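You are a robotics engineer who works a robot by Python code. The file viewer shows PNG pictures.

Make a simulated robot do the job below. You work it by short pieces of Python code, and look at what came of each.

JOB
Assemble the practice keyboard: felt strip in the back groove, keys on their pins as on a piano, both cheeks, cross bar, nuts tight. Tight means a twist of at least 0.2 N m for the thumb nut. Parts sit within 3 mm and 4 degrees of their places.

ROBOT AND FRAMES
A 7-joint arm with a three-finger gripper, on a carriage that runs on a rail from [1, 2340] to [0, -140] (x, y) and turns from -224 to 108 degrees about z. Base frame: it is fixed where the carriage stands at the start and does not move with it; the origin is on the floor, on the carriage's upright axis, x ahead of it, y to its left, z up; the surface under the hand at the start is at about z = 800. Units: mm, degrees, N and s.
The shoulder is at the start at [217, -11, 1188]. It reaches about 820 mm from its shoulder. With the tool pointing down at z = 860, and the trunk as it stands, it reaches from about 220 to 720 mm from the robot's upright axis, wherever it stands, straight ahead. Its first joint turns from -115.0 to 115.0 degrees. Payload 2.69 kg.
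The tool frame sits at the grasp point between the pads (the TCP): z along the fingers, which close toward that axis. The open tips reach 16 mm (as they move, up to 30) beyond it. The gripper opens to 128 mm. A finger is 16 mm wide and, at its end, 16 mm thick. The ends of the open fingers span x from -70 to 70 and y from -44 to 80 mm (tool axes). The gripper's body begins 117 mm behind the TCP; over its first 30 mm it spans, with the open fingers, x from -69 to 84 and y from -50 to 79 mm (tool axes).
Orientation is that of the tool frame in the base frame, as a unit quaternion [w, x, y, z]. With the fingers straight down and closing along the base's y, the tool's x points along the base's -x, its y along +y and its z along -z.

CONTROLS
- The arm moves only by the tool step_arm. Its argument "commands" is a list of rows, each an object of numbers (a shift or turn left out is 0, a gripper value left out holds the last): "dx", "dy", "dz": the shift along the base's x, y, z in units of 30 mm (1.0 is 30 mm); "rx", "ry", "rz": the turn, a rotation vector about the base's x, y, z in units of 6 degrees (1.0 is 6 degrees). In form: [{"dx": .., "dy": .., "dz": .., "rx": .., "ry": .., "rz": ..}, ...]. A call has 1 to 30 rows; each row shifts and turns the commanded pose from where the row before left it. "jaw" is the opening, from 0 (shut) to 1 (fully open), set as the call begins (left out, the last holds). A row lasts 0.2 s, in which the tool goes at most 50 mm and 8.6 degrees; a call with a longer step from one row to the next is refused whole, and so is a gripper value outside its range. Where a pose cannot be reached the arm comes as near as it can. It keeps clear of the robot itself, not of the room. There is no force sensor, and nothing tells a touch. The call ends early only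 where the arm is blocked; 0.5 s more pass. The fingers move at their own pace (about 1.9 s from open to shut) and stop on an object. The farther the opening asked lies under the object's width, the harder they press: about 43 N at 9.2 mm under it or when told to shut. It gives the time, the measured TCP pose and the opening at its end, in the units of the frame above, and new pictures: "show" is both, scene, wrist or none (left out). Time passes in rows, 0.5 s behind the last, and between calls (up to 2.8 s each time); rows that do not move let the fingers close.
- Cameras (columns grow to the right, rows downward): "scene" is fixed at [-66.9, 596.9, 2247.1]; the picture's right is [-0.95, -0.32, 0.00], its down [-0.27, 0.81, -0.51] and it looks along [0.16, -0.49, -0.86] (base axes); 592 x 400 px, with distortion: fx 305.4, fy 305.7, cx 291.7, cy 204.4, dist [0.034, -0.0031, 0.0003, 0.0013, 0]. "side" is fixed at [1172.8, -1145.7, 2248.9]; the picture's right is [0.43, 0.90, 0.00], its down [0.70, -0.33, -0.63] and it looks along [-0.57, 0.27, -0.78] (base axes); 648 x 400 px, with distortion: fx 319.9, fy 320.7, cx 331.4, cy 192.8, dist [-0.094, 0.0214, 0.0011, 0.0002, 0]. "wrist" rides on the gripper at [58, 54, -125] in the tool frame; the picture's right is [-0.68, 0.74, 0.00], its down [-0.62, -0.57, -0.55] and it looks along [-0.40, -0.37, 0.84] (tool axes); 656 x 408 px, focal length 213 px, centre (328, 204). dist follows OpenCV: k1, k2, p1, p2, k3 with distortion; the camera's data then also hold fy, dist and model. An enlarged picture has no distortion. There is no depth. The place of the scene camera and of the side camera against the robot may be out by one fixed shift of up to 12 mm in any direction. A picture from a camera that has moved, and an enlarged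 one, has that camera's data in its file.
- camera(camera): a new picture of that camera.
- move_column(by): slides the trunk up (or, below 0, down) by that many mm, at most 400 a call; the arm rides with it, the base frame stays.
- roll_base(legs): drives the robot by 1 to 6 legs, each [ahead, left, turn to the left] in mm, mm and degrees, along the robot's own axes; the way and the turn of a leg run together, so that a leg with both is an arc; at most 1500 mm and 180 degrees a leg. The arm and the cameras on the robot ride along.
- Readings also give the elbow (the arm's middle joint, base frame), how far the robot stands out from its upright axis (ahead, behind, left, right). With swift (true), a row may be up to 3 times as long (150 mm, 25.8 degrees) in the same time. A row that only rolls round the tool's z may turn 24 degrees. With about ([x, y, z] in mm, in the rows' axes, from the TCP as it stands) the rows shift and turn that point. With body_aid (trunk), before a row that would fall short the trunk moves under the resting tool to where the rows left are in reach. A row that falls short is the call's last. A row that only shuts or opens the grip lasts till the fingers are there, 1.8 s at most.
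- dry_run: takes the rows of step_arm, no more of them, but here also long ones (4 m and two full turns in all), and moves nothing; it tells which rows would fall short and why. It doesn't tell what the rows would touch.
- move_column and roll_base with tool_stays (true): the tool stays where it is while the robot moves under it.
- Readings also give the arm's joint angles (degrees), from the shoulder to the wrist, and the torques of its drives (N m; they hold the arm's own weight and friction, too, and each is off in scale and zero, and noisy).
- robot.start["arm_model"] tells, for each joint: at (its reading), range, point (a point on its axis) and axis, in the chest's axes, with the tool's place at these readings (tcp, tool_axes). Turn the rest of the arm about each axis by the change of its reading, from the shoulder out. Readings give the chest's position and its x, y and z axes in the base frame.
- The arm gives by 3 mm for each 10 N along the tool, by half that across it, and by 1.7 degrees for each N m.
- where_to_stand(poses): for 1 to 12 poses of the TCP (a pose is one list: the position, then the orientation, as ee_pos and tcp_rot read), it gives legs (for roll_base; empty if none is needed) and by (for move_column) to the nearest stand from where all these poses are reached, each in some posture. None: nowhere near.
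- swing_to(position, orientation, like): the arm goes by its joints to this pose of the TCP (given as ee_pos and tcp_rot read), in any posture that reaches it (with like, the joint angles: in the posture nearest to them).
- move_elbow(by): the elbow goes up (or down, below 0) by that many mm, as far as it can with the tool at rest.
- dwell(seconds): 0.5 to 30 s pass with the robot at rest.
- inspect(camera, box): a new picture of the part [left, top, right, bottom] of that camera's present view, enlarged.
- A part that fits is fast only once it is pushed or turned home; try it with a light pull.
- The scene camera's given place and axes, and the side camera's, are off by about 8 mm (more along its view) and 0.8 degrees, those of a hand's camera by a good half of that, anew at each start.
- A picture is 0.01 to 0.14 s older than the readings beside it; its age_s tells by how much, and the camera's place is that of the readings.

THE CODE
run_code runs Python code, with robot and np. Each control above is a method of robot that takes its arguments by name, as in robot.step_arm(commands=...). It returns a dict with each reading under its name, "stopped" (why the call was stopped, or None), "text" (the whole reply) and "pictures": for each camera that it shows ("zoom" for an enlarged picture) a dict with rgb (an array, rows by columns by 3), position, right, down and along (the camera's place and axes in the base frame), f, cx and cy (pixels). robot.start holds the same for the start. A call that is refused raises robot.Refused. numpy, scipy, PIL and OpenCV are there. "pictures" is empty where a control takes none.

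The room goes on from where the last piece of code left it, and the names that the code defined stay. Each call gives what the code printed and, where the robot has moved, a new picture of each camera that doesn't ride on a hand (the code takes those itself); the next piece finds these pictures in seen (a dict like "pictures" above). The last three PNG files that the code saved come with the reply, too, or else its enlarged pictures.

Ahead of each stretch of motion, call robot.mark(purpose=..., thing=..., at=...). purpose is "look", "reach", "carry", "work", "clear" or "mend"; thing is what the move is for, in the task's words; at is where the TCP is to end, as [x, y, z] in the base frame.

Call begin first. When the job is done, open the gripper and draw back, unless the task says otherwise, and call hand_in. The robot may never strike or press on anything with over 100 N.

Request:
begin()

```text
The code runs in /workdir/runs/start0.
time_s: 0.0
ee_pos: [587.0, -77.2, 1093.4]
tcp_rot: [0.0, 0.0, 1.0, 0.0]
grip_width: 128.1
joint angles: [4.0, 6.2, 25.2, 93.0, -20.2, 72.8, -30.4]
joint torques: [0.46, 1.51, -11.09, -4.83, -0.02, 0.04, 0.0]
elbow: [368.1, -37.4, 1452.6]
trunk travel left (down, up): [-825.0, 165.0]
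robot x, y, heading: [-2.4, -4.3, 0.0]
stands out: [667.0, 218.0, 2550.0, 350.0]
chest position: [-0.4, 0.8, 1207.6]
chest axes: [[1.0, 0.0, 0.0], [0.0, 1.0, 0.0], [0.0, 0.0, 1.0]]
at 0 s; pictures: scene, side
```

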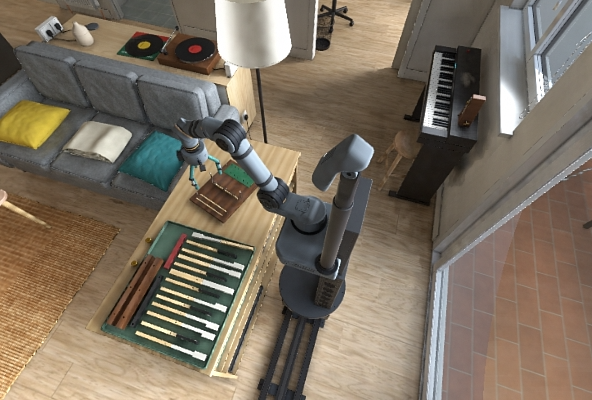

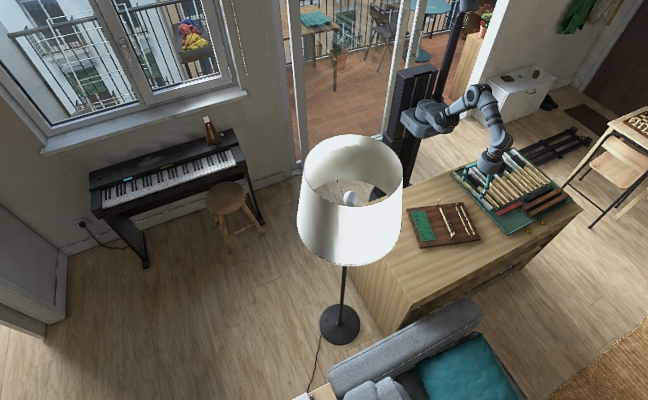

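```python
from PIL import Image
import json
def save(p,name,scale=1):
    im=Image.fromarray(np.asarray(p['rgb']).astype(np.uint8))
    if scale!=1: im=im.resize((int(im.width*scale),int(im.height*scale)),Image.LANCZOS)
    im.save(name)
print({k:v for k,v in robot.start.items() if k not in('pictures',)})
r1=robot.inspect(camera='scene',box=[85,210,265,385])
r2=robot.inspect(camera='scene',box=[180,150,270,230])
r3=robot.camera(camera='wrist')
print(r1['text']); print(r3['text'])
for r,n in ((r1,'a'),(r2,'b'),(r3,'c')):
    for k,p in r['pictures'].items():
        print(k,{a:(b if a!='rgb' else b.shape) for a,b in p.items()})
        save(p,n+'.png')
```

```text
{'stopped': None, 'text': 'time_s: 0.0\nee_pos: [587.0, -77.2, 1093.4]\ntcp_rot: [0.0, 0.0, 1.0, 0.0]\ngrip_width: 128.1\njoint angles: [4.0, 6.2, 25.2, 93.0, -20.2, 72.8, -30.4]\njoint torques: [0.46, 1.51, -11.09, -4.83, -0.02, 0.04, 0.0]\nelbow: [368.1, -37.4, 1452.6]\ntrunk travel left (down, up): [-825.0, 165.0]\nrobot x, y, heading: [-2.4, -4.3, 0.0]\nstands out: [667.0, 218.0, 2550.0, 350.0]\nchest position: [-0.4, 0.8, 1207.6]\nchest axes: [[1.0, 0.0, 0.0], [0.0, 1.0, 0.0], [0.0, 0.0, 1.0]]', 'time_s': 0.0, 'ee_pos': [587.0, -77.2, 1093.4], 'tcp_rot': [0.0, 0.0, 1.0, 0.0], 'grip_width': 128.1, 'joint angles': [4.0, 6.2, 25.2, 93.0, -20.2, 72.8, -30.4], 'joint torques': [0.46, 1.51, -11.09, -4.83, -0.02, 0.04, 0.0], 'elbow': [368.1, -37.4, 1452.6], 'trunk travel left (down, up)': [-825.0, 165.0], 'robot x, y, heading': [-2.4, -4.3, 0.0], 'stands out': [667.0, 218.0, 2550.0, 350.0], 'chest position': [-0.4, 0.8, 1207.6], 'chest axes': [[1.0, 0.0, 0.0], [0.0, 1.0, 0.0], [0.0, 0.0, 1.0]], 'arm_model': {'at': [3.99, 6.19, 25.19, 92.99, -20.23, 72.78, -30.4], 'range': [[-112.0, 112.0], [-135.0, 135.0], [-18.0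, 155.0], [2.0, 147.0], [-164.0, 164.0], [-164.0, 164.0], [-172.0, 172.0]], 'point': [[60.0, 0.0, -100.0], [216.6, -10.9, -20.0], [216.6, -10.9, 0.0], [368.2, -38.1, 244.9], [449.3, -52.7, 240.7], [586.8, -77.3, 165.8], [586.8, -77.3, 95.8]], 'axis': [[0.0, 0.0, -1.0], [0.0, 0.0, -1.0], [0.1766, 0.9843, 0.0], [0.1766, 0.9843, 0.0], [0.8676, -0.1557, -0.4722], [0.4382, 0.7468, -0.5002], [-0.0001, 0.0, -1.0]], 'slides': [False, False, False, False, False, False, False], 'tcp': [586.8, -77.3, -114.2], 'tool_axes': [[-1.0, 0.0001, 0.0001], [0.0001, 1.0, 0.0], [-0.0001, 0.0, -1.0]]}}
2.31 times; it has an f, cx and cy of its own
taken
zoom {'position': array([ -66.9,  596.9, 2247.1]), 'right': array([-0.9478, -0.3188,  0.    ]), 'down': array([-0.2735,  0.8132, -0.5138]), 'along': array([ 0.1638, -0.487 , -0.8579]), 'f': 704.9, 'cx': 562.2, 'cy': -12.6, 'age_s': 0.093, 'rgb': (399, 592, 3)}
zoom {'position': array([ -66.9,  596.9, 2247.1]), 'right': array([-0.9478, -0.3188,  0.    ]), 'down': array([-0.2735,  0.8132, -0.5138]), 'along': array([ 0.1638, -0.487 , -0.8579]), 'f': 1526.2, 'cx': 628.3, 'cy': 271.1, 'age_s': 0.093, 'rgb': (399, 592, 3)}
wrist {'position': array([ 527.7,  -24.1, 1217. ]), 'right': array([6.758e-01, 7.370e-01, 1.000e-04]), 'down': array([ 0.616, -0.565,  0.549]), 'along': array([ 0.4047, -0.371 , -0.8358]), 'f': 213.0, 'cx': 328.0, 'cy': 204.0, 'age_s': 0.078, 'rgb': (408, 656, 3)}
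at 0 s; pictures: a.png, b.png, c.png
```

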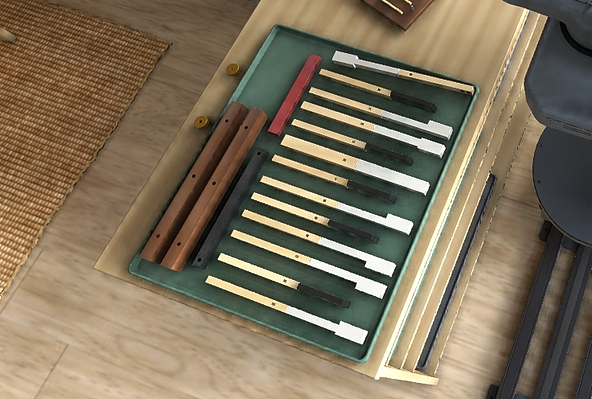

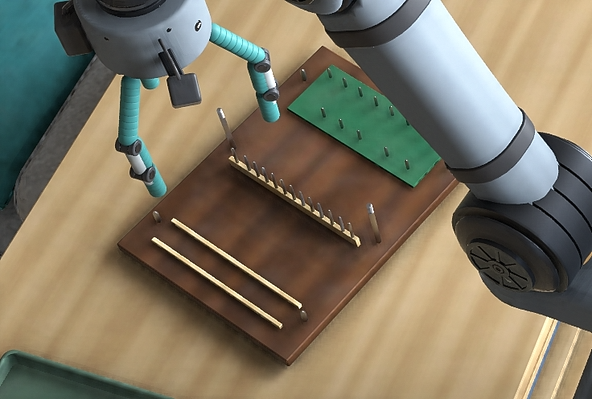

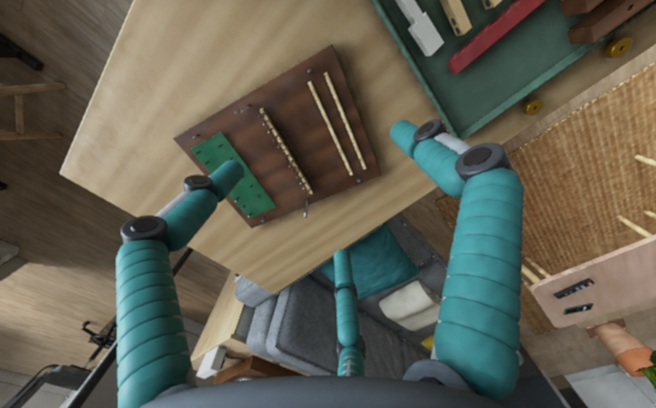

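```python
import cv2, pickle
def zoom(cam,box):
    r=robot.inspect(camera=cam,box=list(box))
    return r['pictures']['zoom']
def proj(p,X):
    X=np.atleast_2d(np.asarray(X,float))-p['position']
    z=X@p['along']
    return np.stack([p['cx']+p['f']*(X@p['right'])/z,p['cy']+p['f']*(X@p['down'])/z],-1)
def ray(p,uv):
    d=p['along']+p['right']*(uv[0]-p['cx'])/p['f']+p['down']*(uv[1]-p['cy'])/p['f']
    return d/np.linalg.norm(d)
def back(p,uv,z):
    d=ray(p,uv); t=(z-p['position'][2])/d[2]
    return p['position']+t*d
def tri(obs):
    A=np.zeros((3,3));b=np.zeros(3)
    for p,uv in obs:
        d=ray(p,uv);M=np.eye(3)-np.outer(d,d);A+=M;b+=M@p['position']
    X=np.linalg.solve(A,b)
    return X,[np.round(proj(p,X)[0]-uv,1) for p,uv in obs]
Z={}
Z['side_base']=zoom('side',[400,195,490,255])
Z['side_tray']=zoom('side',[445,140,585,240])
Z['w0']=zoom('wrist',[165,35,395,235])
for k in ['side_base','side_tray','w0']:
    save(Z[k],k+'.png',2); print(k,Z[k]['f'],Z[k]['rgb'].shape)
Z['scene_base']=r2['pictures']['zoom'];Z['scene_tray']=r1['pictures']['zoom']
```

```text
side_base 2071.2 (398, 648, 3)
side_tray 1203.6 (398, 648, 3)
w0 434.5 (408, 656, 3)
at 0 s; pictures: side_base.png, side_tray.png, w0.png
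```

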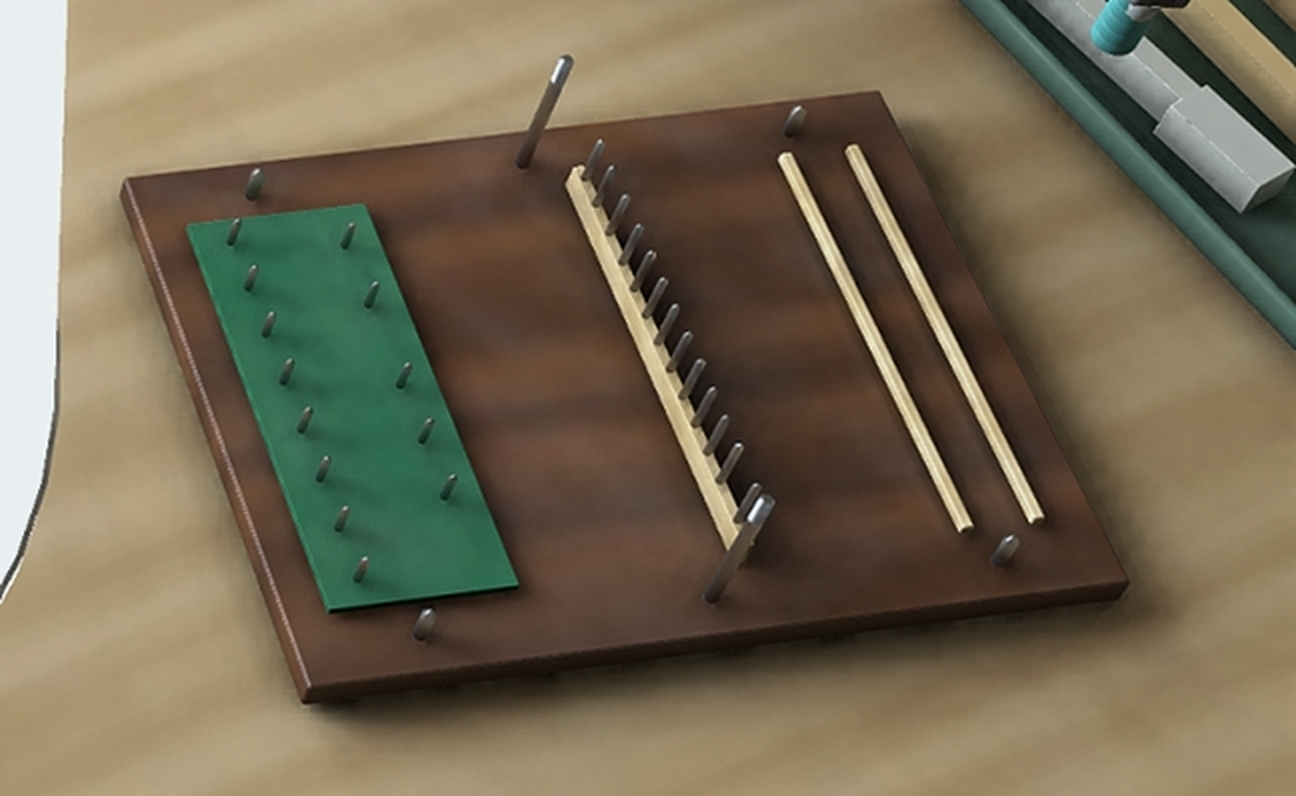

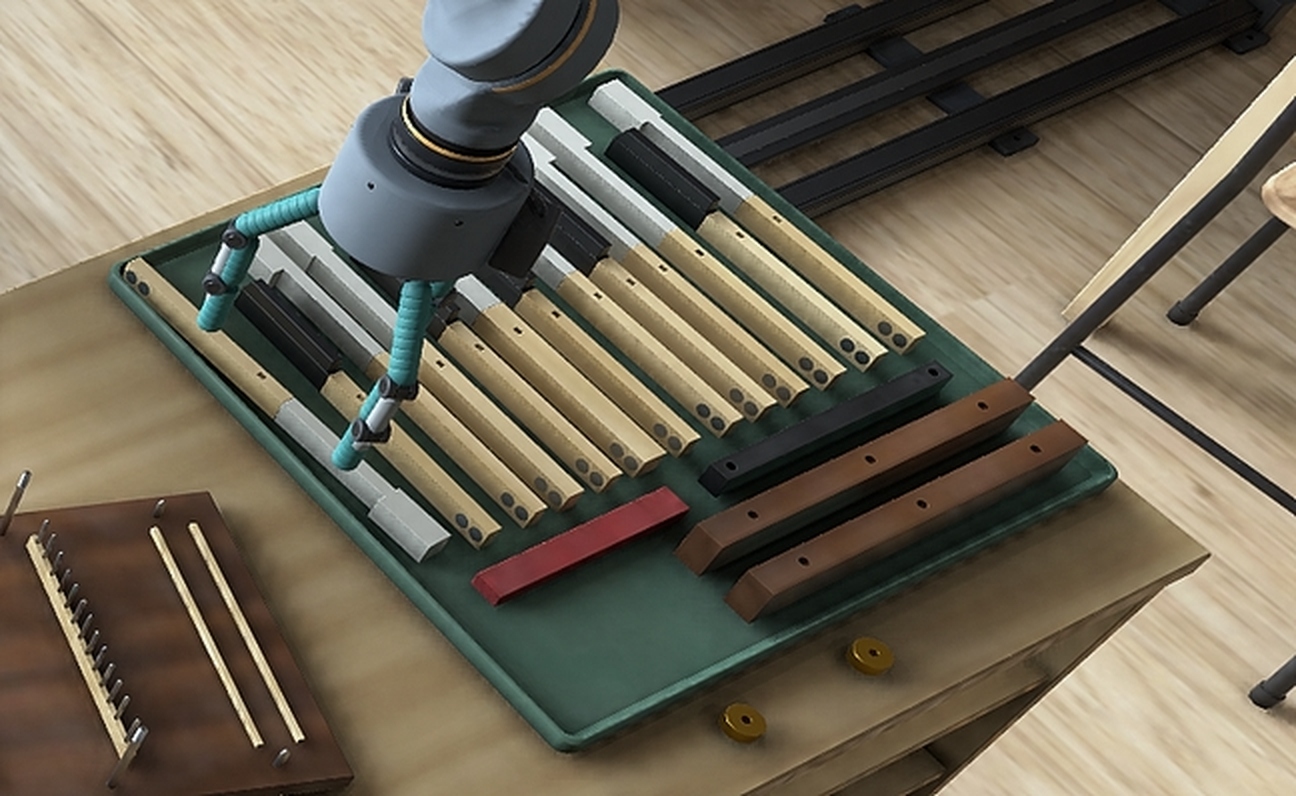

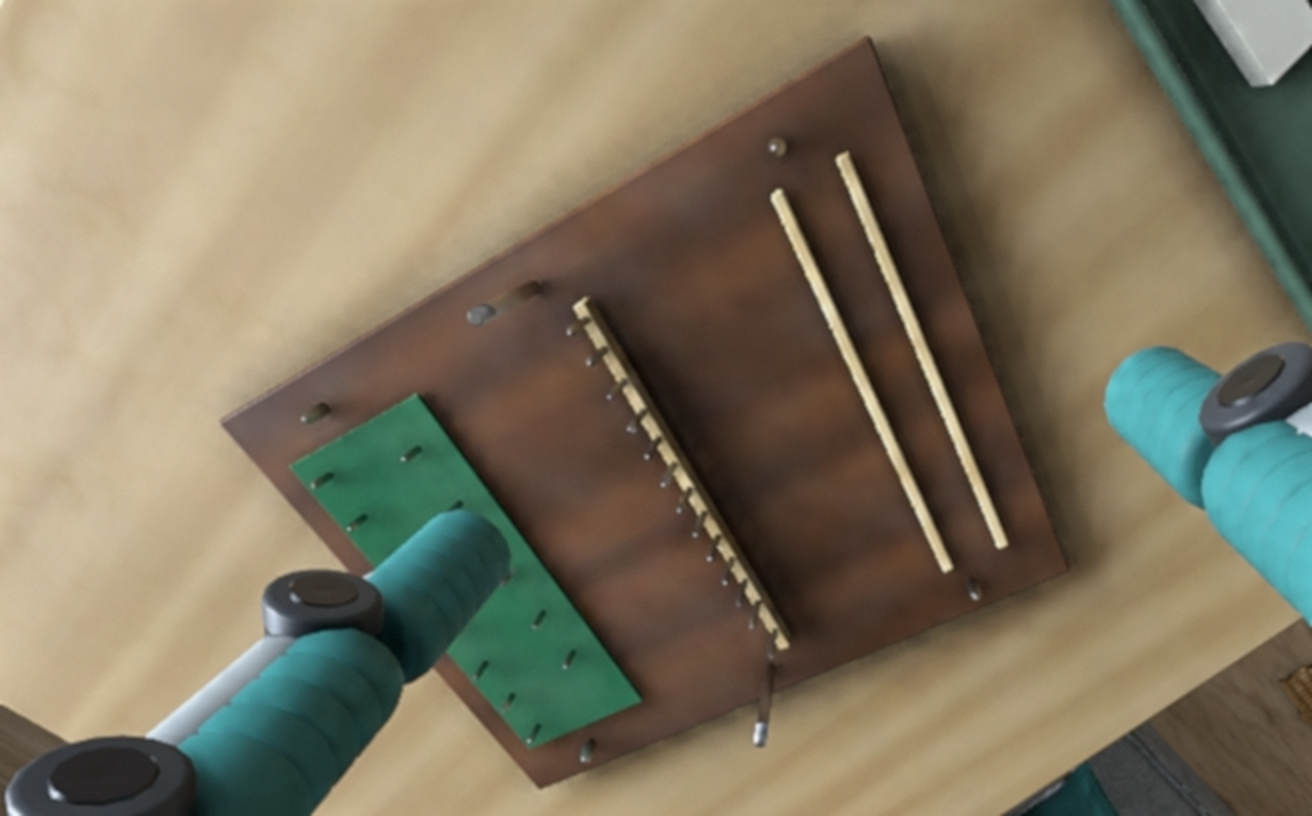

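```python
Z['t1']=zoom('scene',[160,225,259,291])
Z['t2']=zoom('scene',[145,270,244,336])
Z['t3']=zoom('scene',[130,310,229,376])
for k in ['t1','t2','t3']:
    save(Z[k],k+'.png',2); print(k,Z[k]['f'],Z[k]['rgb'].shape)
```

```text
t1 1836.1 (399, 592, 3)
t2 1840.7 (399, 592, 3)
t3 1848.3 (399, 592, 3)
at 0 s; pictures: t1.png, t2.png, t3.png
```

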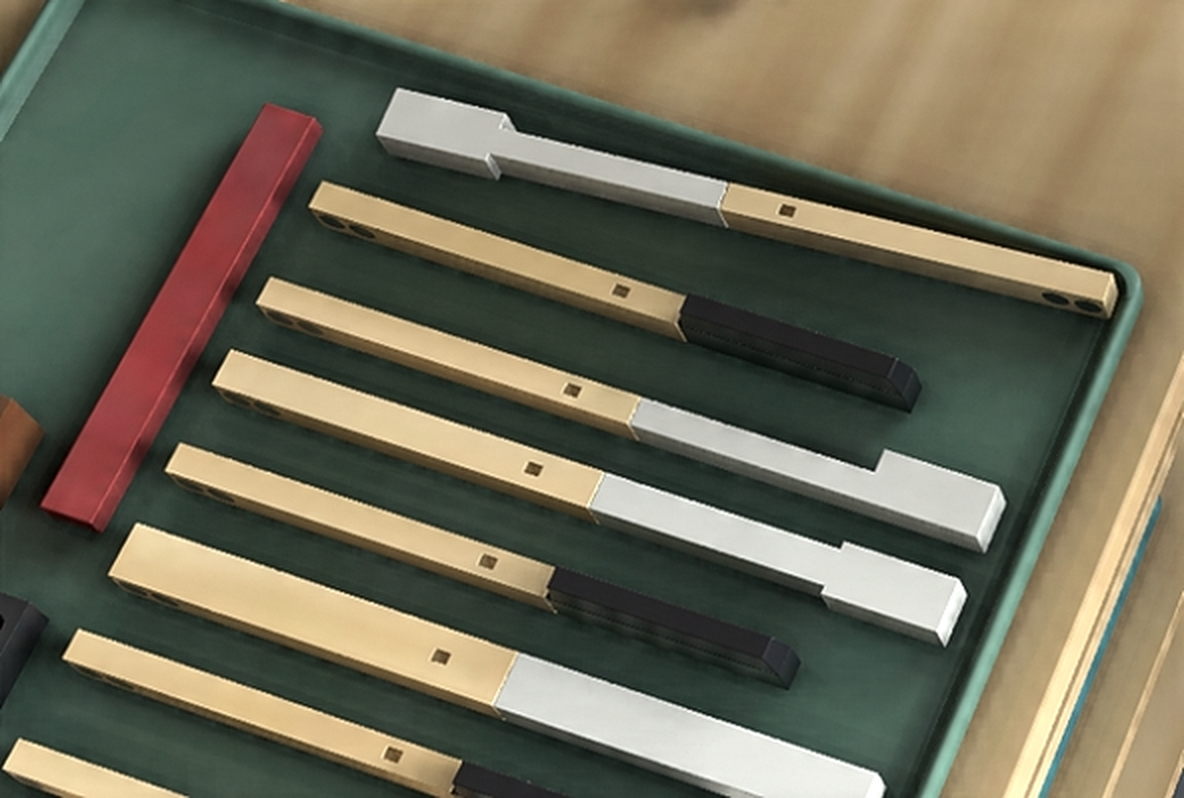

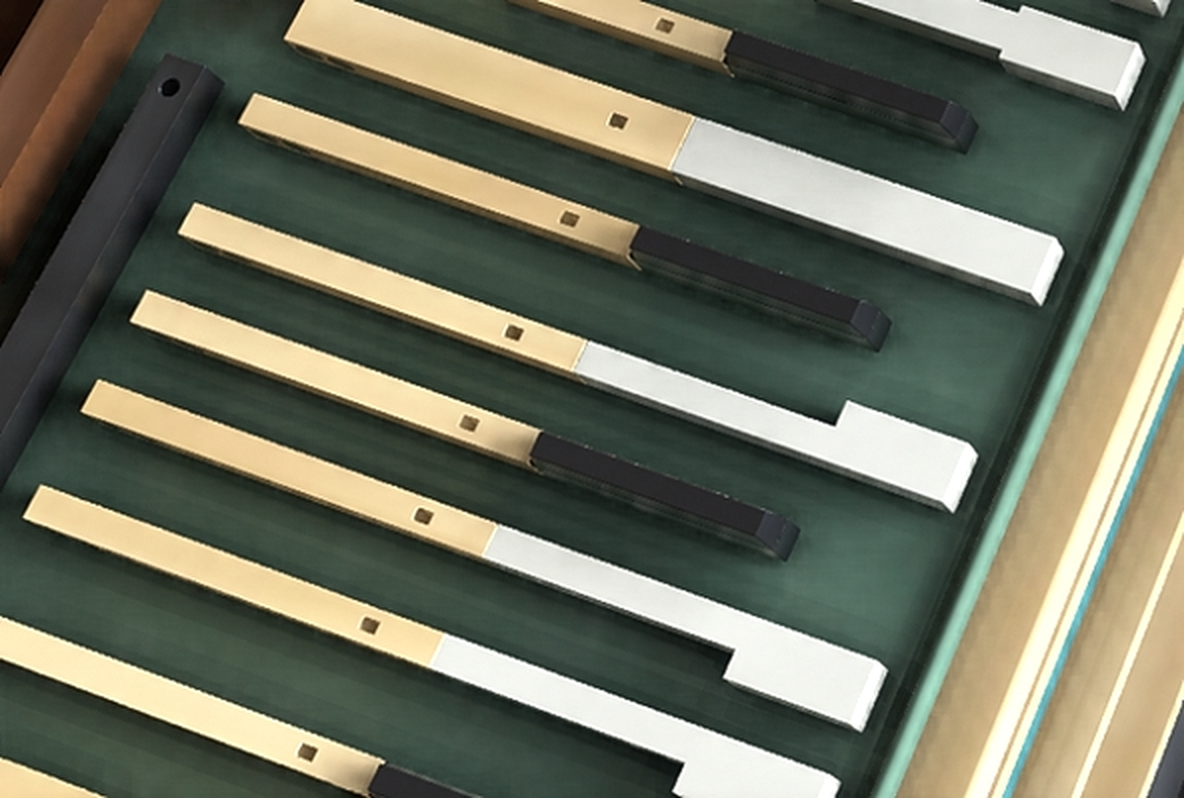

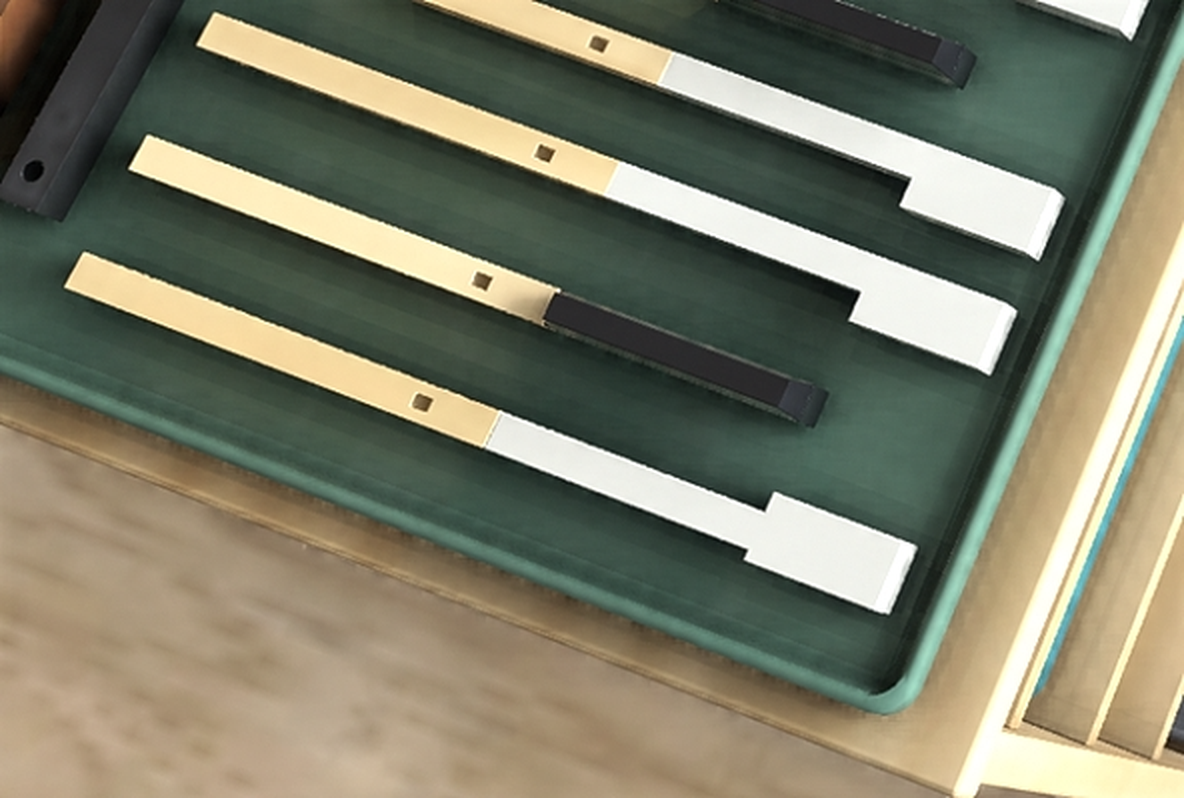

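```python
def s2(uv,s=2): return (np.array(uv,float)+0.5)/s-0.5
S,W,C=Z['side_base'],Z['w0'],Z['scene_base']
pts={'FL':[(S,s2((125,180))),(W,s2((221,422)))],
'BL':[(S,s2((879,92))),(W,s2((869,38))),(C,(288,361))],
'BR':[(S,s2((1128,582))),(W,s2((1067,569))),(C,(118,244))],
'FR':[(S,s2((307,690))),(W,s2((540,787))),(C,(324,45))],
'studLtop':[(S,s2((566,58))),(W,s2((476,315))),(C,(370,205))],
'studRtop':[(S,s2((766,498))),(W,s2((759,743))),(C,(220,109))],
}
for k,o in pts.items(): 
    X,e=tri(o);print(k,X.round(1),e)
Z['scene_base6']=zoom('scene',[176,158,274,224]); save(Z['scene_base6'],'a.png',2)
Z['t4']=zoom('scene',[92,262,191,328]); save(Z['t4'],'b.png',2)
Z['t5']=zoom('side',[490,180,598,246]); save(Z['t5'],'c.png',2)
```

```text
FL [ 412.4 -319.4  814.4] [array([3.2, 4.2]), array([-5.9, -2.1])]
BL [5.118e+02 8.000e-01 8.162e+02] [array([0.4, 2.4]), array([ 1.9, -5.9]), array([ 1.1, -2.6])]
BR [746.2 -70.7 815.6] [array([1.2, 0.7]), array([4.2, 2. ]), array([5.4, 0.2])]
FR [ 648.3 -393.4  816.1] [array([3.5, 2.2]), array([-3.,  4.]), array([1.8, 4.2])]
studLtop [ 477.9 -162.1  891. ] [array([3.6, 2.6]), array([-5.7, -0.9]), array([0.2, 0.7])]
studRtop [ 681.3 -224.8  890.8] [array([3.3, 0.7]), array([-0.2,  4.2]), array([3.6, 2.9])]
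at 0 s; pictures: a.png, b.png, c.png
```

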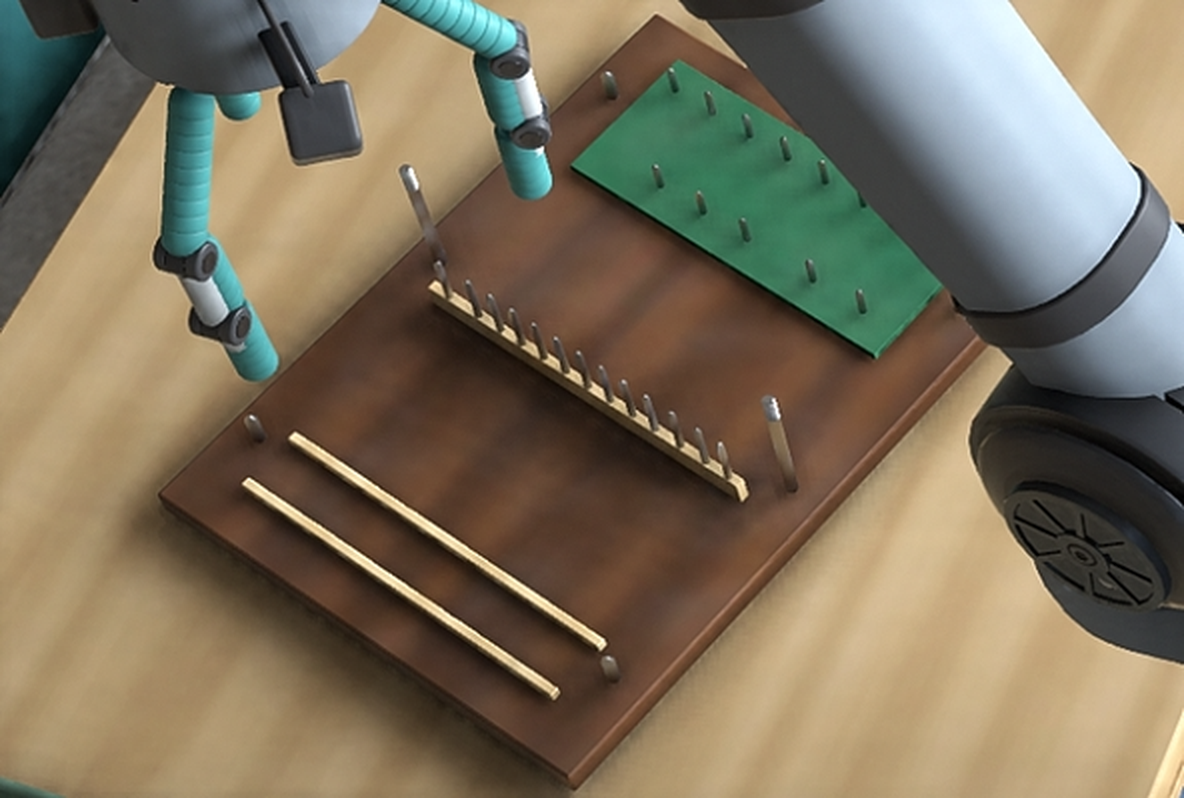

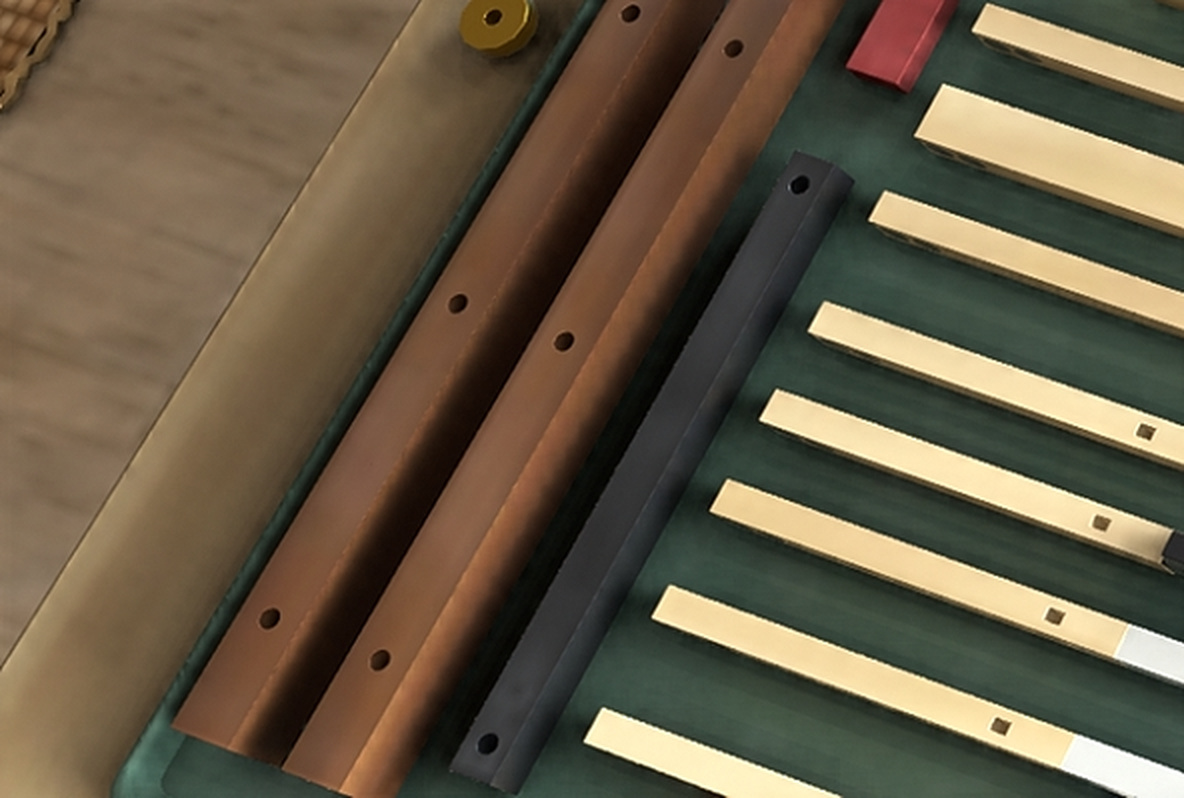

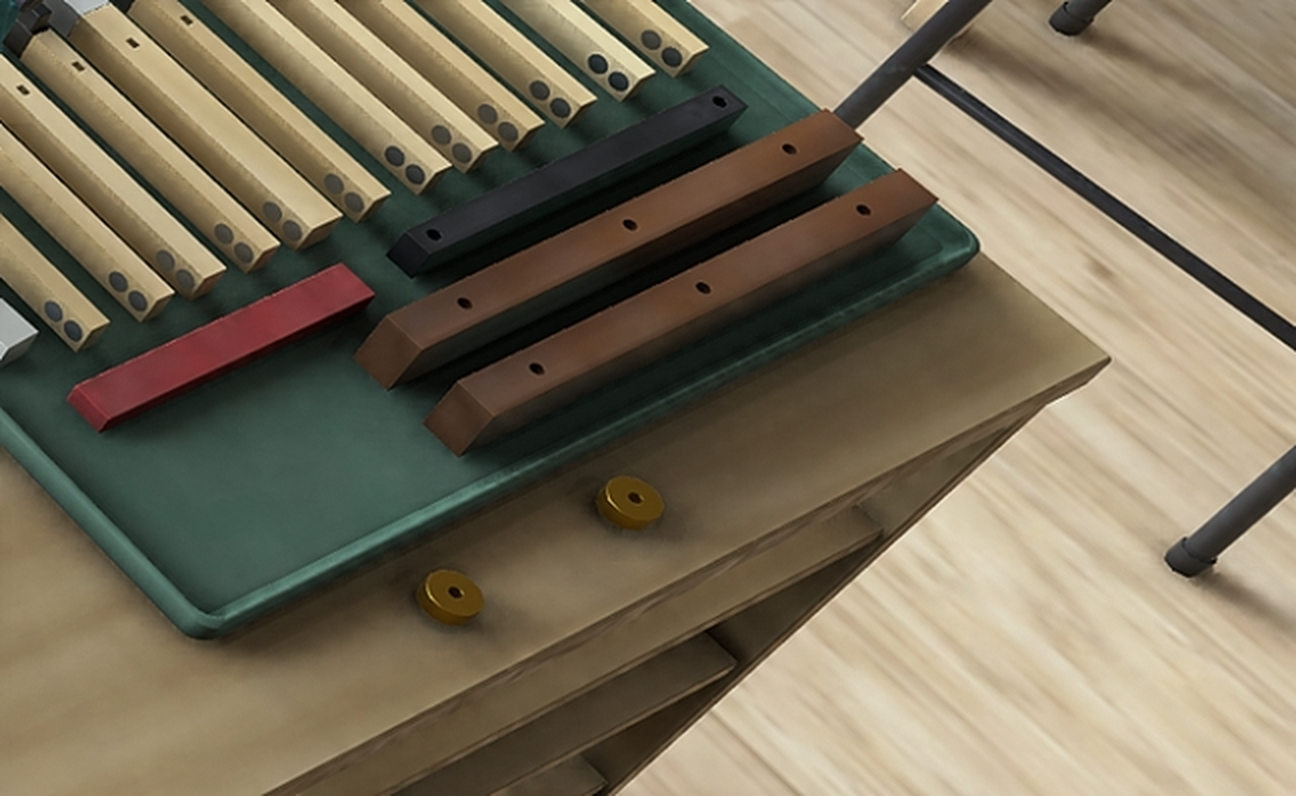

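```python
from scipy.spatial.transform import Rotation as Rot
from scipy.optimize import least_squares
S=Z['side_base'];W=Z['w0'];C=Z['scene_base6'];ST=Z['side_tray'];T1,T2,T3,T4,T5=[Z['t%d'%i] for i in range(1,6)]
for k in Z: Z[k]['cam']='side' if k in('side_base','side_tray','t5') else ('wrist' if k=='w0' else 'scene')
O={'FL':[(S,(125,180)),(W,(221,422))],
'BL':[(S,(879,92)),(W,(869,38)),(C,(570,778))],
'BR':[(S,(1128,582)),(W,(1067,569)),(C,(159,496))],
'FR':[(S,(307,690)),(W,(540,787)),(C,(657,14))],
'studLtop':[(S,(564,62)),(W,(478,315)),(C,(770,403))],
'studRtop':[(S,(764,503)),(W,(760,740)),(C,(406,171))],
'gFL':[(S,(187,225)),(W,(290,466))],
'gBL':[(S,(364,204)),(W,(416,393)),(C,(875,355))],
'gBR':[(S,(518,585)),(W,(640,700)),(C,(571,166))],
'gFR':[(S,(329,609)),(C,(679,60))],
'dBL':[(S,(798,113)),(W,(777,147)),(C,(609,662))],
'dBR':[(S,(1011,543)),(W,(975,592)),(C,(252,421))],
'dFR':[(S,(428,617)),(W,(587,755)),(C,(607,77))],
'dFL':[(S,(256,176)),(W,(309,416))],
'ch1a':[(T4,(733,48)),(T5,(464,303))],'ch1b':[(T4,(564,341)),(T5,(629,225))],'ch1c':[(T4,(379,660)),(T5,(789,149))],
'ch2a':[(T4,(630,13)),(T5,(536,368))],'ch2b':[(T4,(458,303)),(T5,(702,288))],'ch2c':[(T4,(269,618)),(T5,(864,210))],
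'bar_a':[(T4,(799,184)),(T5,(433,234))],'bar_b':[(T4,(487,743)),(T5,(720,101))],
'nut2':[(T4,(493,17)),(T5,(635,497))],
'k1h':[(T1,(787,211)),(ST,(262,376))],
'k4h':[(T1,(534,469)),(ST,(440,364))],
'k5h':[(T1,(488,562)),(ST,(479,348))],
'k6h':[(T1,(441,657)),(ST,(518,330))],
'k7h':[(T2,(569,219)),(ST,(556,314))],
'k8h':[(T2,(514,332)),(ST,(597,296))],
'k9h':[(T2,(469,423)),(ST,(631,283))],
'k10h':[(T2,(424,516)),(ST,(663,268))],
'k11h':[(T2,(370,626)),(ST,(700,253))],
'k12h':[(T3,(482,281)),(ST,(741,235))],
'k13h':[(T3,(422,402)),(ST,(777,220))],
'felt_a':[(T1,(267,104)),(T5,(104,401))],
'felt_b':[(T1,(41,508)),(T5,(375,295))],
}
def corr(p,c):
    q=dict(p);R=Rot.from_rotvec(np.radians(c[3:6])).as_matrix()
    q['position']=p['position']+c[:3]
    for a in('right','down','along'): q[a]=R@p[a]
    return q
names=list(O)
X0=np.array([tri([(p,s2(uv)) for p,uv in O[n]])[0] for n in names])
def res(v):
    cc={'scene':v[:6],'side':v[6:12],'wrist':v[12:18]};X=v[18:].reshape(-1,3);r=[]
    for n,x in zip(names,X):
        for p,uv in O[n]: r+=list((proj(corr(p,cc[p['cam']]),x)[0]-s2(uv))/0.6)
    r+=list(v[:3]/9)+list(v[3:6]/0.5)+list(v[6:9]/9)+list(v[9:12]/0.5)+list(v[12:15]/2.5)+list(v[15:18]/0.3)
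    idx={n:i for i,n in enumerate(names)}
    for g in (['FL','BL','BR','FR'],['k%dh'%i for i in(1,4,5,6,7,8,9,10,11,12,13)],['ch1a','ch1b','ch1c','ch2a','ch2b','ch2c']):
        z=X[[idx[n] for n in g],2]; r+=list((z-z.mean())/0.3)
    return np.array(r)
sol=least_squares(res,np.r_[np.zeros(18),X0.ravel()],loss='soft_l1')
print(sol.x[:18].reshape(3,6).round(2),np.sqrt(np.mean(sol.fun**2)))
P0=dict(zip(names,sol.x[18:].reshape(-1,3)))
for n in names: print(n,P0[n].round(1))
CC={'scene':sol.x[:6],'side':sol.x[6:12],'wrist':sol.x[12:18]}
```

```text
[[ -1.53  -5.41 -20.94   0.16  -0.2   -0.21]
 [ 10.35 -16.12  -3.24   0.16  -0.15   0.1 ]
 [ -0.41   1.05   0.93   0.29  -0.18  -0.09]] 0.5550683547661517
FL [ 413.1 -325.1  797.8]
BL [513.7   1.8 797.7]
BR [752.6 -71.7 797.7]
FR [ 652.5 -399.3  797.7]
studLtop [ 478.8 -165.1  870. ]
studRtop [ 687.  -229.4  870.3]
gFL [ 447.2 -317.4  803.3]
gBL [ 469.9 -242.1  803. ]
gBR [ 651.  -298.1  803.1]
gFR [ 627.9 -372.9  802.9]
dBL [515.1 -49.3 813. ]
dBR [ 723.  -113.2  812.9]
dFR [ 651.7 -345.3  813.3]
dFL [ 443.4 -281.9  813.3]
ch1a [715.1 326.7 828.4]
ch1b [714.5 447.6 828.3]
ch1c [714.  568.9 828.3]
ch2a [761.5 326.9 828.4]
ch2b [760.8 447.8 828.3]
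ch2c [760.6 569.  828.4]
bar_a [669.5 364.1 813.5]
bar_b [668.6 581.2 813.5]
nut2 [832.  340.  797.5]
k1h [447.8 104.9 810.7]
k4h [497.4 239.9 810.7]
k5h [497.3 280.4 810.6]
k6h [497.1 321.  810.7]
k7h [497.  361.2 810.7]
k8h [496.6 406.3 810.6]
k9h [496.7 441.8 810.6]
k10h [496.1 477.1 810.7]
k11h [496.  517.7 810.6]
k12h [495.9 563.  810.7]
k13h [495.9 604.8 810.6]
felt_a [677.8 129.  811.3]
felt_b [682.3 315.2 802.4]
at 0 s; pictures: none, as the robot has not moved
```

```python
def cp(p): return corr(p,CC[p['cam']])
def ortho(p,org,ex,ey,xr,yr,res):
    xs=np.arange(xr[0],xr[1],res);ys=np.arange(yr[1],yr[0],-res)
    gx,gy=np.meshgrid(xs,ys)
    X=np.asarray(org,float)+gx[...,None]*np.asarray(ex,float)+gy[...,None]*np.asarray(ey,float)
    uv=proj(p,X.reshape(-1,3)).reshape(gx.shape+(2,)).astype(np.float32)
    im=cv2.remap(np.asarray(p['rgb']),uv[...,0],uv[...,1],cv2.INTER_CUBIC)
    h,w=p['rgb'].shape[:2]
    m=(uv[...,0]>1)&(uv[...,0]<w-2)&(uv[...,1]>1)&(uv[...,1]<h-2)
    return im,m
def grid(im,xr,yr,res,step=10,lab=2):
    im=im.copy()
    for x in np.arange(np.ceil(xr[0]/step)*step,xr[1],step):
        c=int(round((x-xr[0])/res)); cv2.line(im,(c,0),(c,8),(255,255,0),1)
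        if round(x/step)%lab==0: cv2.putText(im,'%d'%x,(c-10,20),0,0.4,(255,255,0),1)
    for y in np.arange(np.ceil(yr[0]/step)*step,yr[1],step):
        c=int(round((yr[1]-y)/res)); cv2.line(im,(0,c),(8,c),(255,255,0),1)
        if round(y/step)%lab==0: cv2.putText(im,'%d'%y,(10,c+4),0,0.4,(255,255,0),1)
    return im
def mosaic(ps,*a):
    acc=None
    for p in ps:
        im,m=ortho(p,*a)
        if acc is None: acc=np.zeros(im.shape);w=np.zeros(m.shape)
        acc+=im*m[...,None];w+=m
    return (acc/np.maximum(w,1)[...,None]).astype(np.uint8)
TT=[]
for y0 in (215,245,275,305,325):
    for x0 in (85,130,170):
        p=zoom('scene',[x0,y0,x0+99,y0+66]);p['cam']='scene';TT.append(p)
xr,yr=(290,700),(70,370)
Image.fromarray(grid(mosaic([cp(p) for p in TT],[0,0,810.7],[1,0,0],[0,1,0],xr,yr,0.3),xr,yr,0.3)).save('a.png')
yr=(340,640)
Image.fromarray(grid(mosaic([cp(p) for p in TT],[0,0,810.7],[1,0,0],[0,1,0],xr,yr,0.3),xr,yr,0.3)).save('b.png')
```

```text
at 0 s; pictures: a.png, b.png
```

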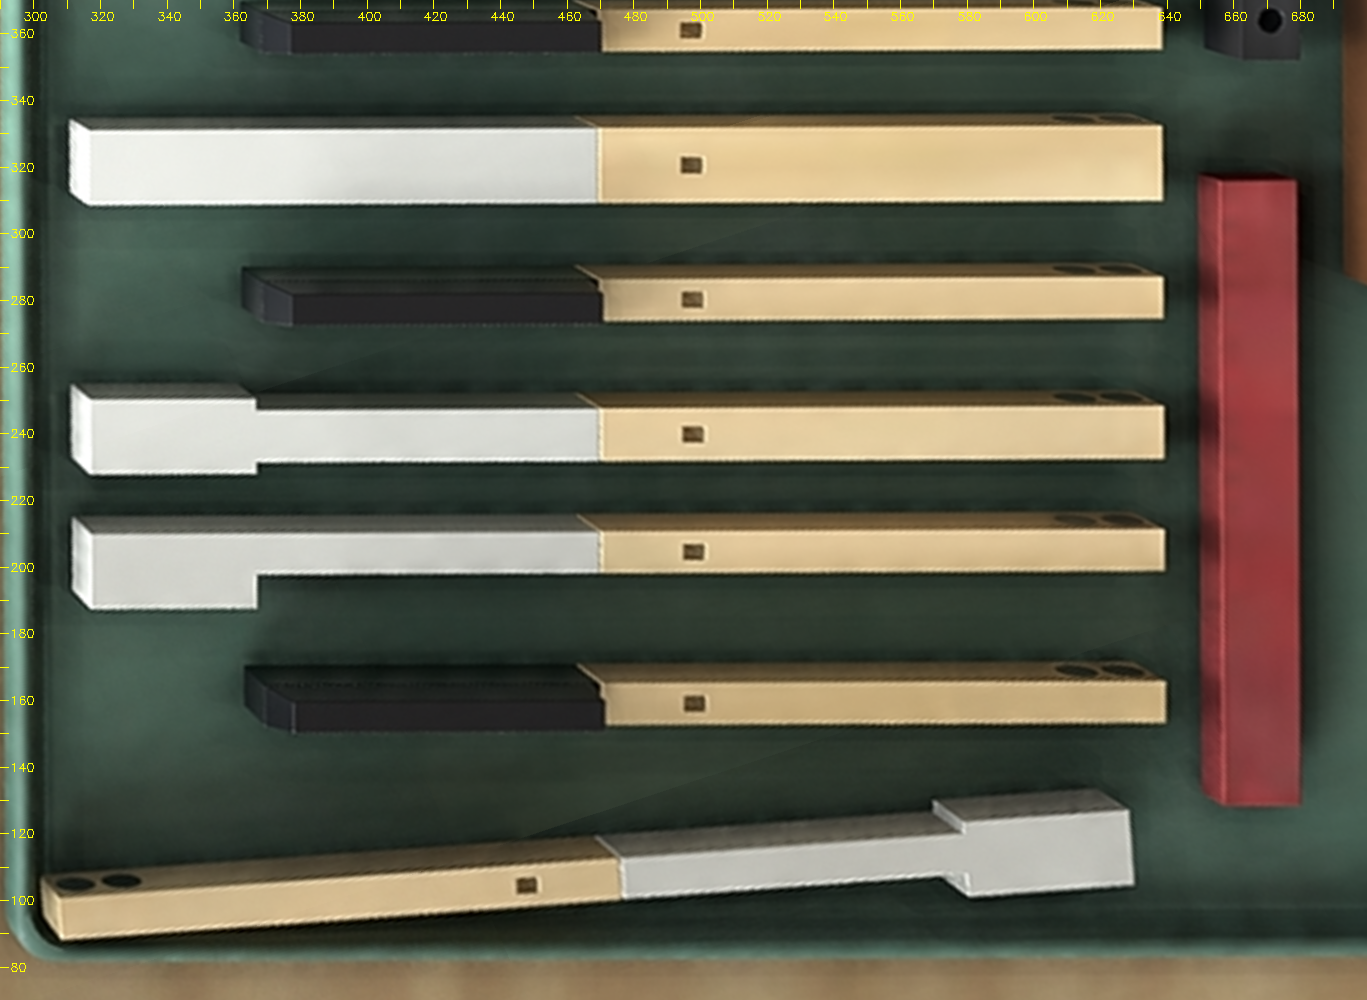

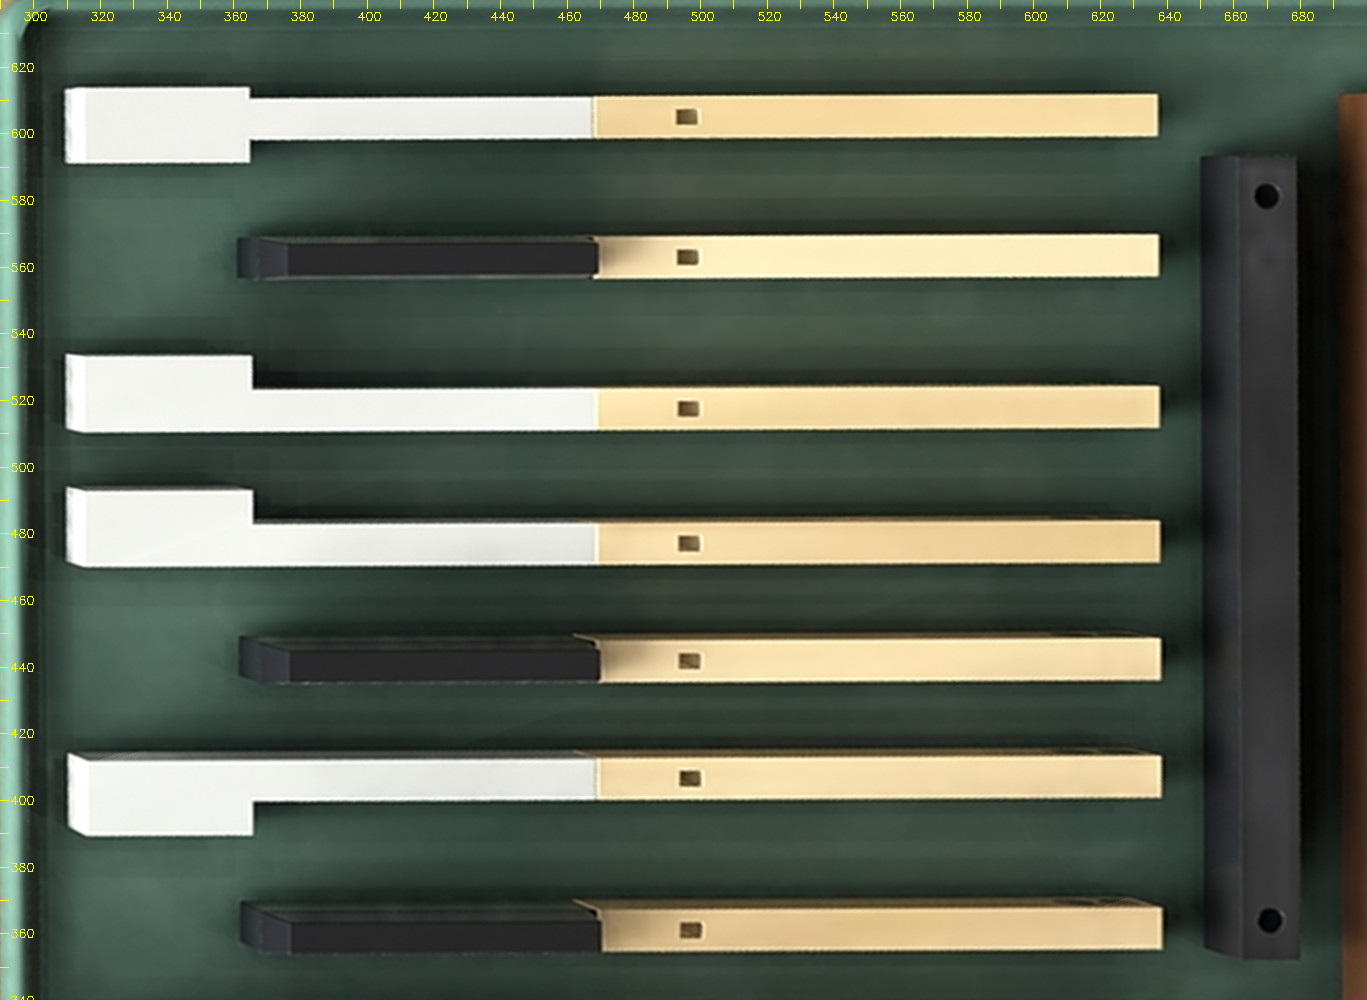

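```python
import time
def hires(cam='wrist',k=3,box=None):
    Wd,Hd={'wrist':(656,408),'scene':(592,400),'side':(648,400)}[cam]
    if box is None: box=(0,0,Wd,Hd)
    tw,th=Wd/k,Hd/k
    nx=max(1,int(np.ceil((box[2]-box[0]-4)/(tw-4))));ny=max(1,int(np.ceil((box[3]-box[1]-4)/(th-4))))
    tiles=[]
    for y in (np.linspace(box[1],box[3]-th,ny) if ny>1 else [(box[1]+box[3]-th)/2]):
        for x in (np.linspace(box[0],box[2]-tw,nx) if nx>1 else [(box[0]+box[2]-tw)/2]):
            x=min(max(x,0),Wd-tw);y=min(max(y,0),Hd-th)
            tiles.append(zoom(cam,[float(x),float(y),float(x+tw),float(y+th)]))
    f=float(np.median([t['f'] for t in tiles]))
    lo=np.min([[-t['cx']/t['f'],-t['cy']/t['f']] for t in tiles],0);hi=np.max([[(t['rgb'].shape[1]-t['cx'])/t['f'],(t['rgb'].shape[0]-t['cy'])/t['f']] for t in tiles],0)
    w,h=np.round((hi-lo)*f).astype(int);cx,cy=-lo*f
    acc=np.zeros((h,w,3),np.float32);wt=np.zeros((h,w),np.float32)
    for t in tiles:
        s=f/t['f']
        M=np.array([[s,0,cx-0.5-s*(t['cx']-0.5)],[0,s,cy-0.5-s*(t['cy']-0.5)]])
        hh,ww=t['rgb'].shape[:2]
        m=np.minimum.outer(np.minimum(np.arange(hh),np.arange(hh)[::-1]),np.minimum(np.arange(ww),np.arange(ww)[::-1])).clip(0.01,8).astype(np.float32)
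        a=cv2.warpAffine(t['rgb'].astype(np.float32),M,(w,h),flags=cv2.INTER_CUBIC,borderMode=cv2.BORDER_REPLICATE);m=cv2.warpAffine(m,M,(w,h))
        acc+=a*m[...,None];wt+=m
    p=dict(tiles[0]);p.update(rgb=(acc/np.maximum(wt,1e-6)[...,None]).clip(0,255).astype(np.uint8),f=f,cx=cx-0.5,cy=cy-0.5,cam=cam)
    return p
t=time.time();H0=hires('wrist',6,(165,0,656,240));print(time.time()-t,H0['rgb'].shape,H0['f'],H0['cx'],H0['cy'])
Image.fromarray(H0['rgb'][200:1440,0:1400]).save('a.png')
AM=robot.start['arm_model']
def fk(q):
    R=np.eye(3);t=np.zeros(3)
    for i in range(7):
        a=np.array(AM['axis'][i]);a=a/np.linalg.norm(a);p=np.array(AM['point'][i])
        Ri=Rot.from_rotvec(a*np.radians(q[i]-AM['at'][i])).as_matrix()
        t=t+R@(p-Ri@p);R=R@Ri
    return R@np.array(AM['tcp'])+t,R@np.array(AM['tool_axes']).T
print(fk(AM['at']))
print(robot.camera(camera='wrist').keys())
```

```text
29.28581404685974 (1440, 2946, 3) 1277.8 977.6 1223.5663586530932
(array([ 586.8,  -77.3, -114.2]), array([[-1.e+00,  1.e-04, -1.e-04],
       [ 1.e-04,  1.e+00,  0.e+00],
       [ 1.e-04,  0.e+00, -1.e+00]]))
dict_keys(['stopped', 'text', 'taken', 'pictures'])
at 0 s; pictures: a.png
```

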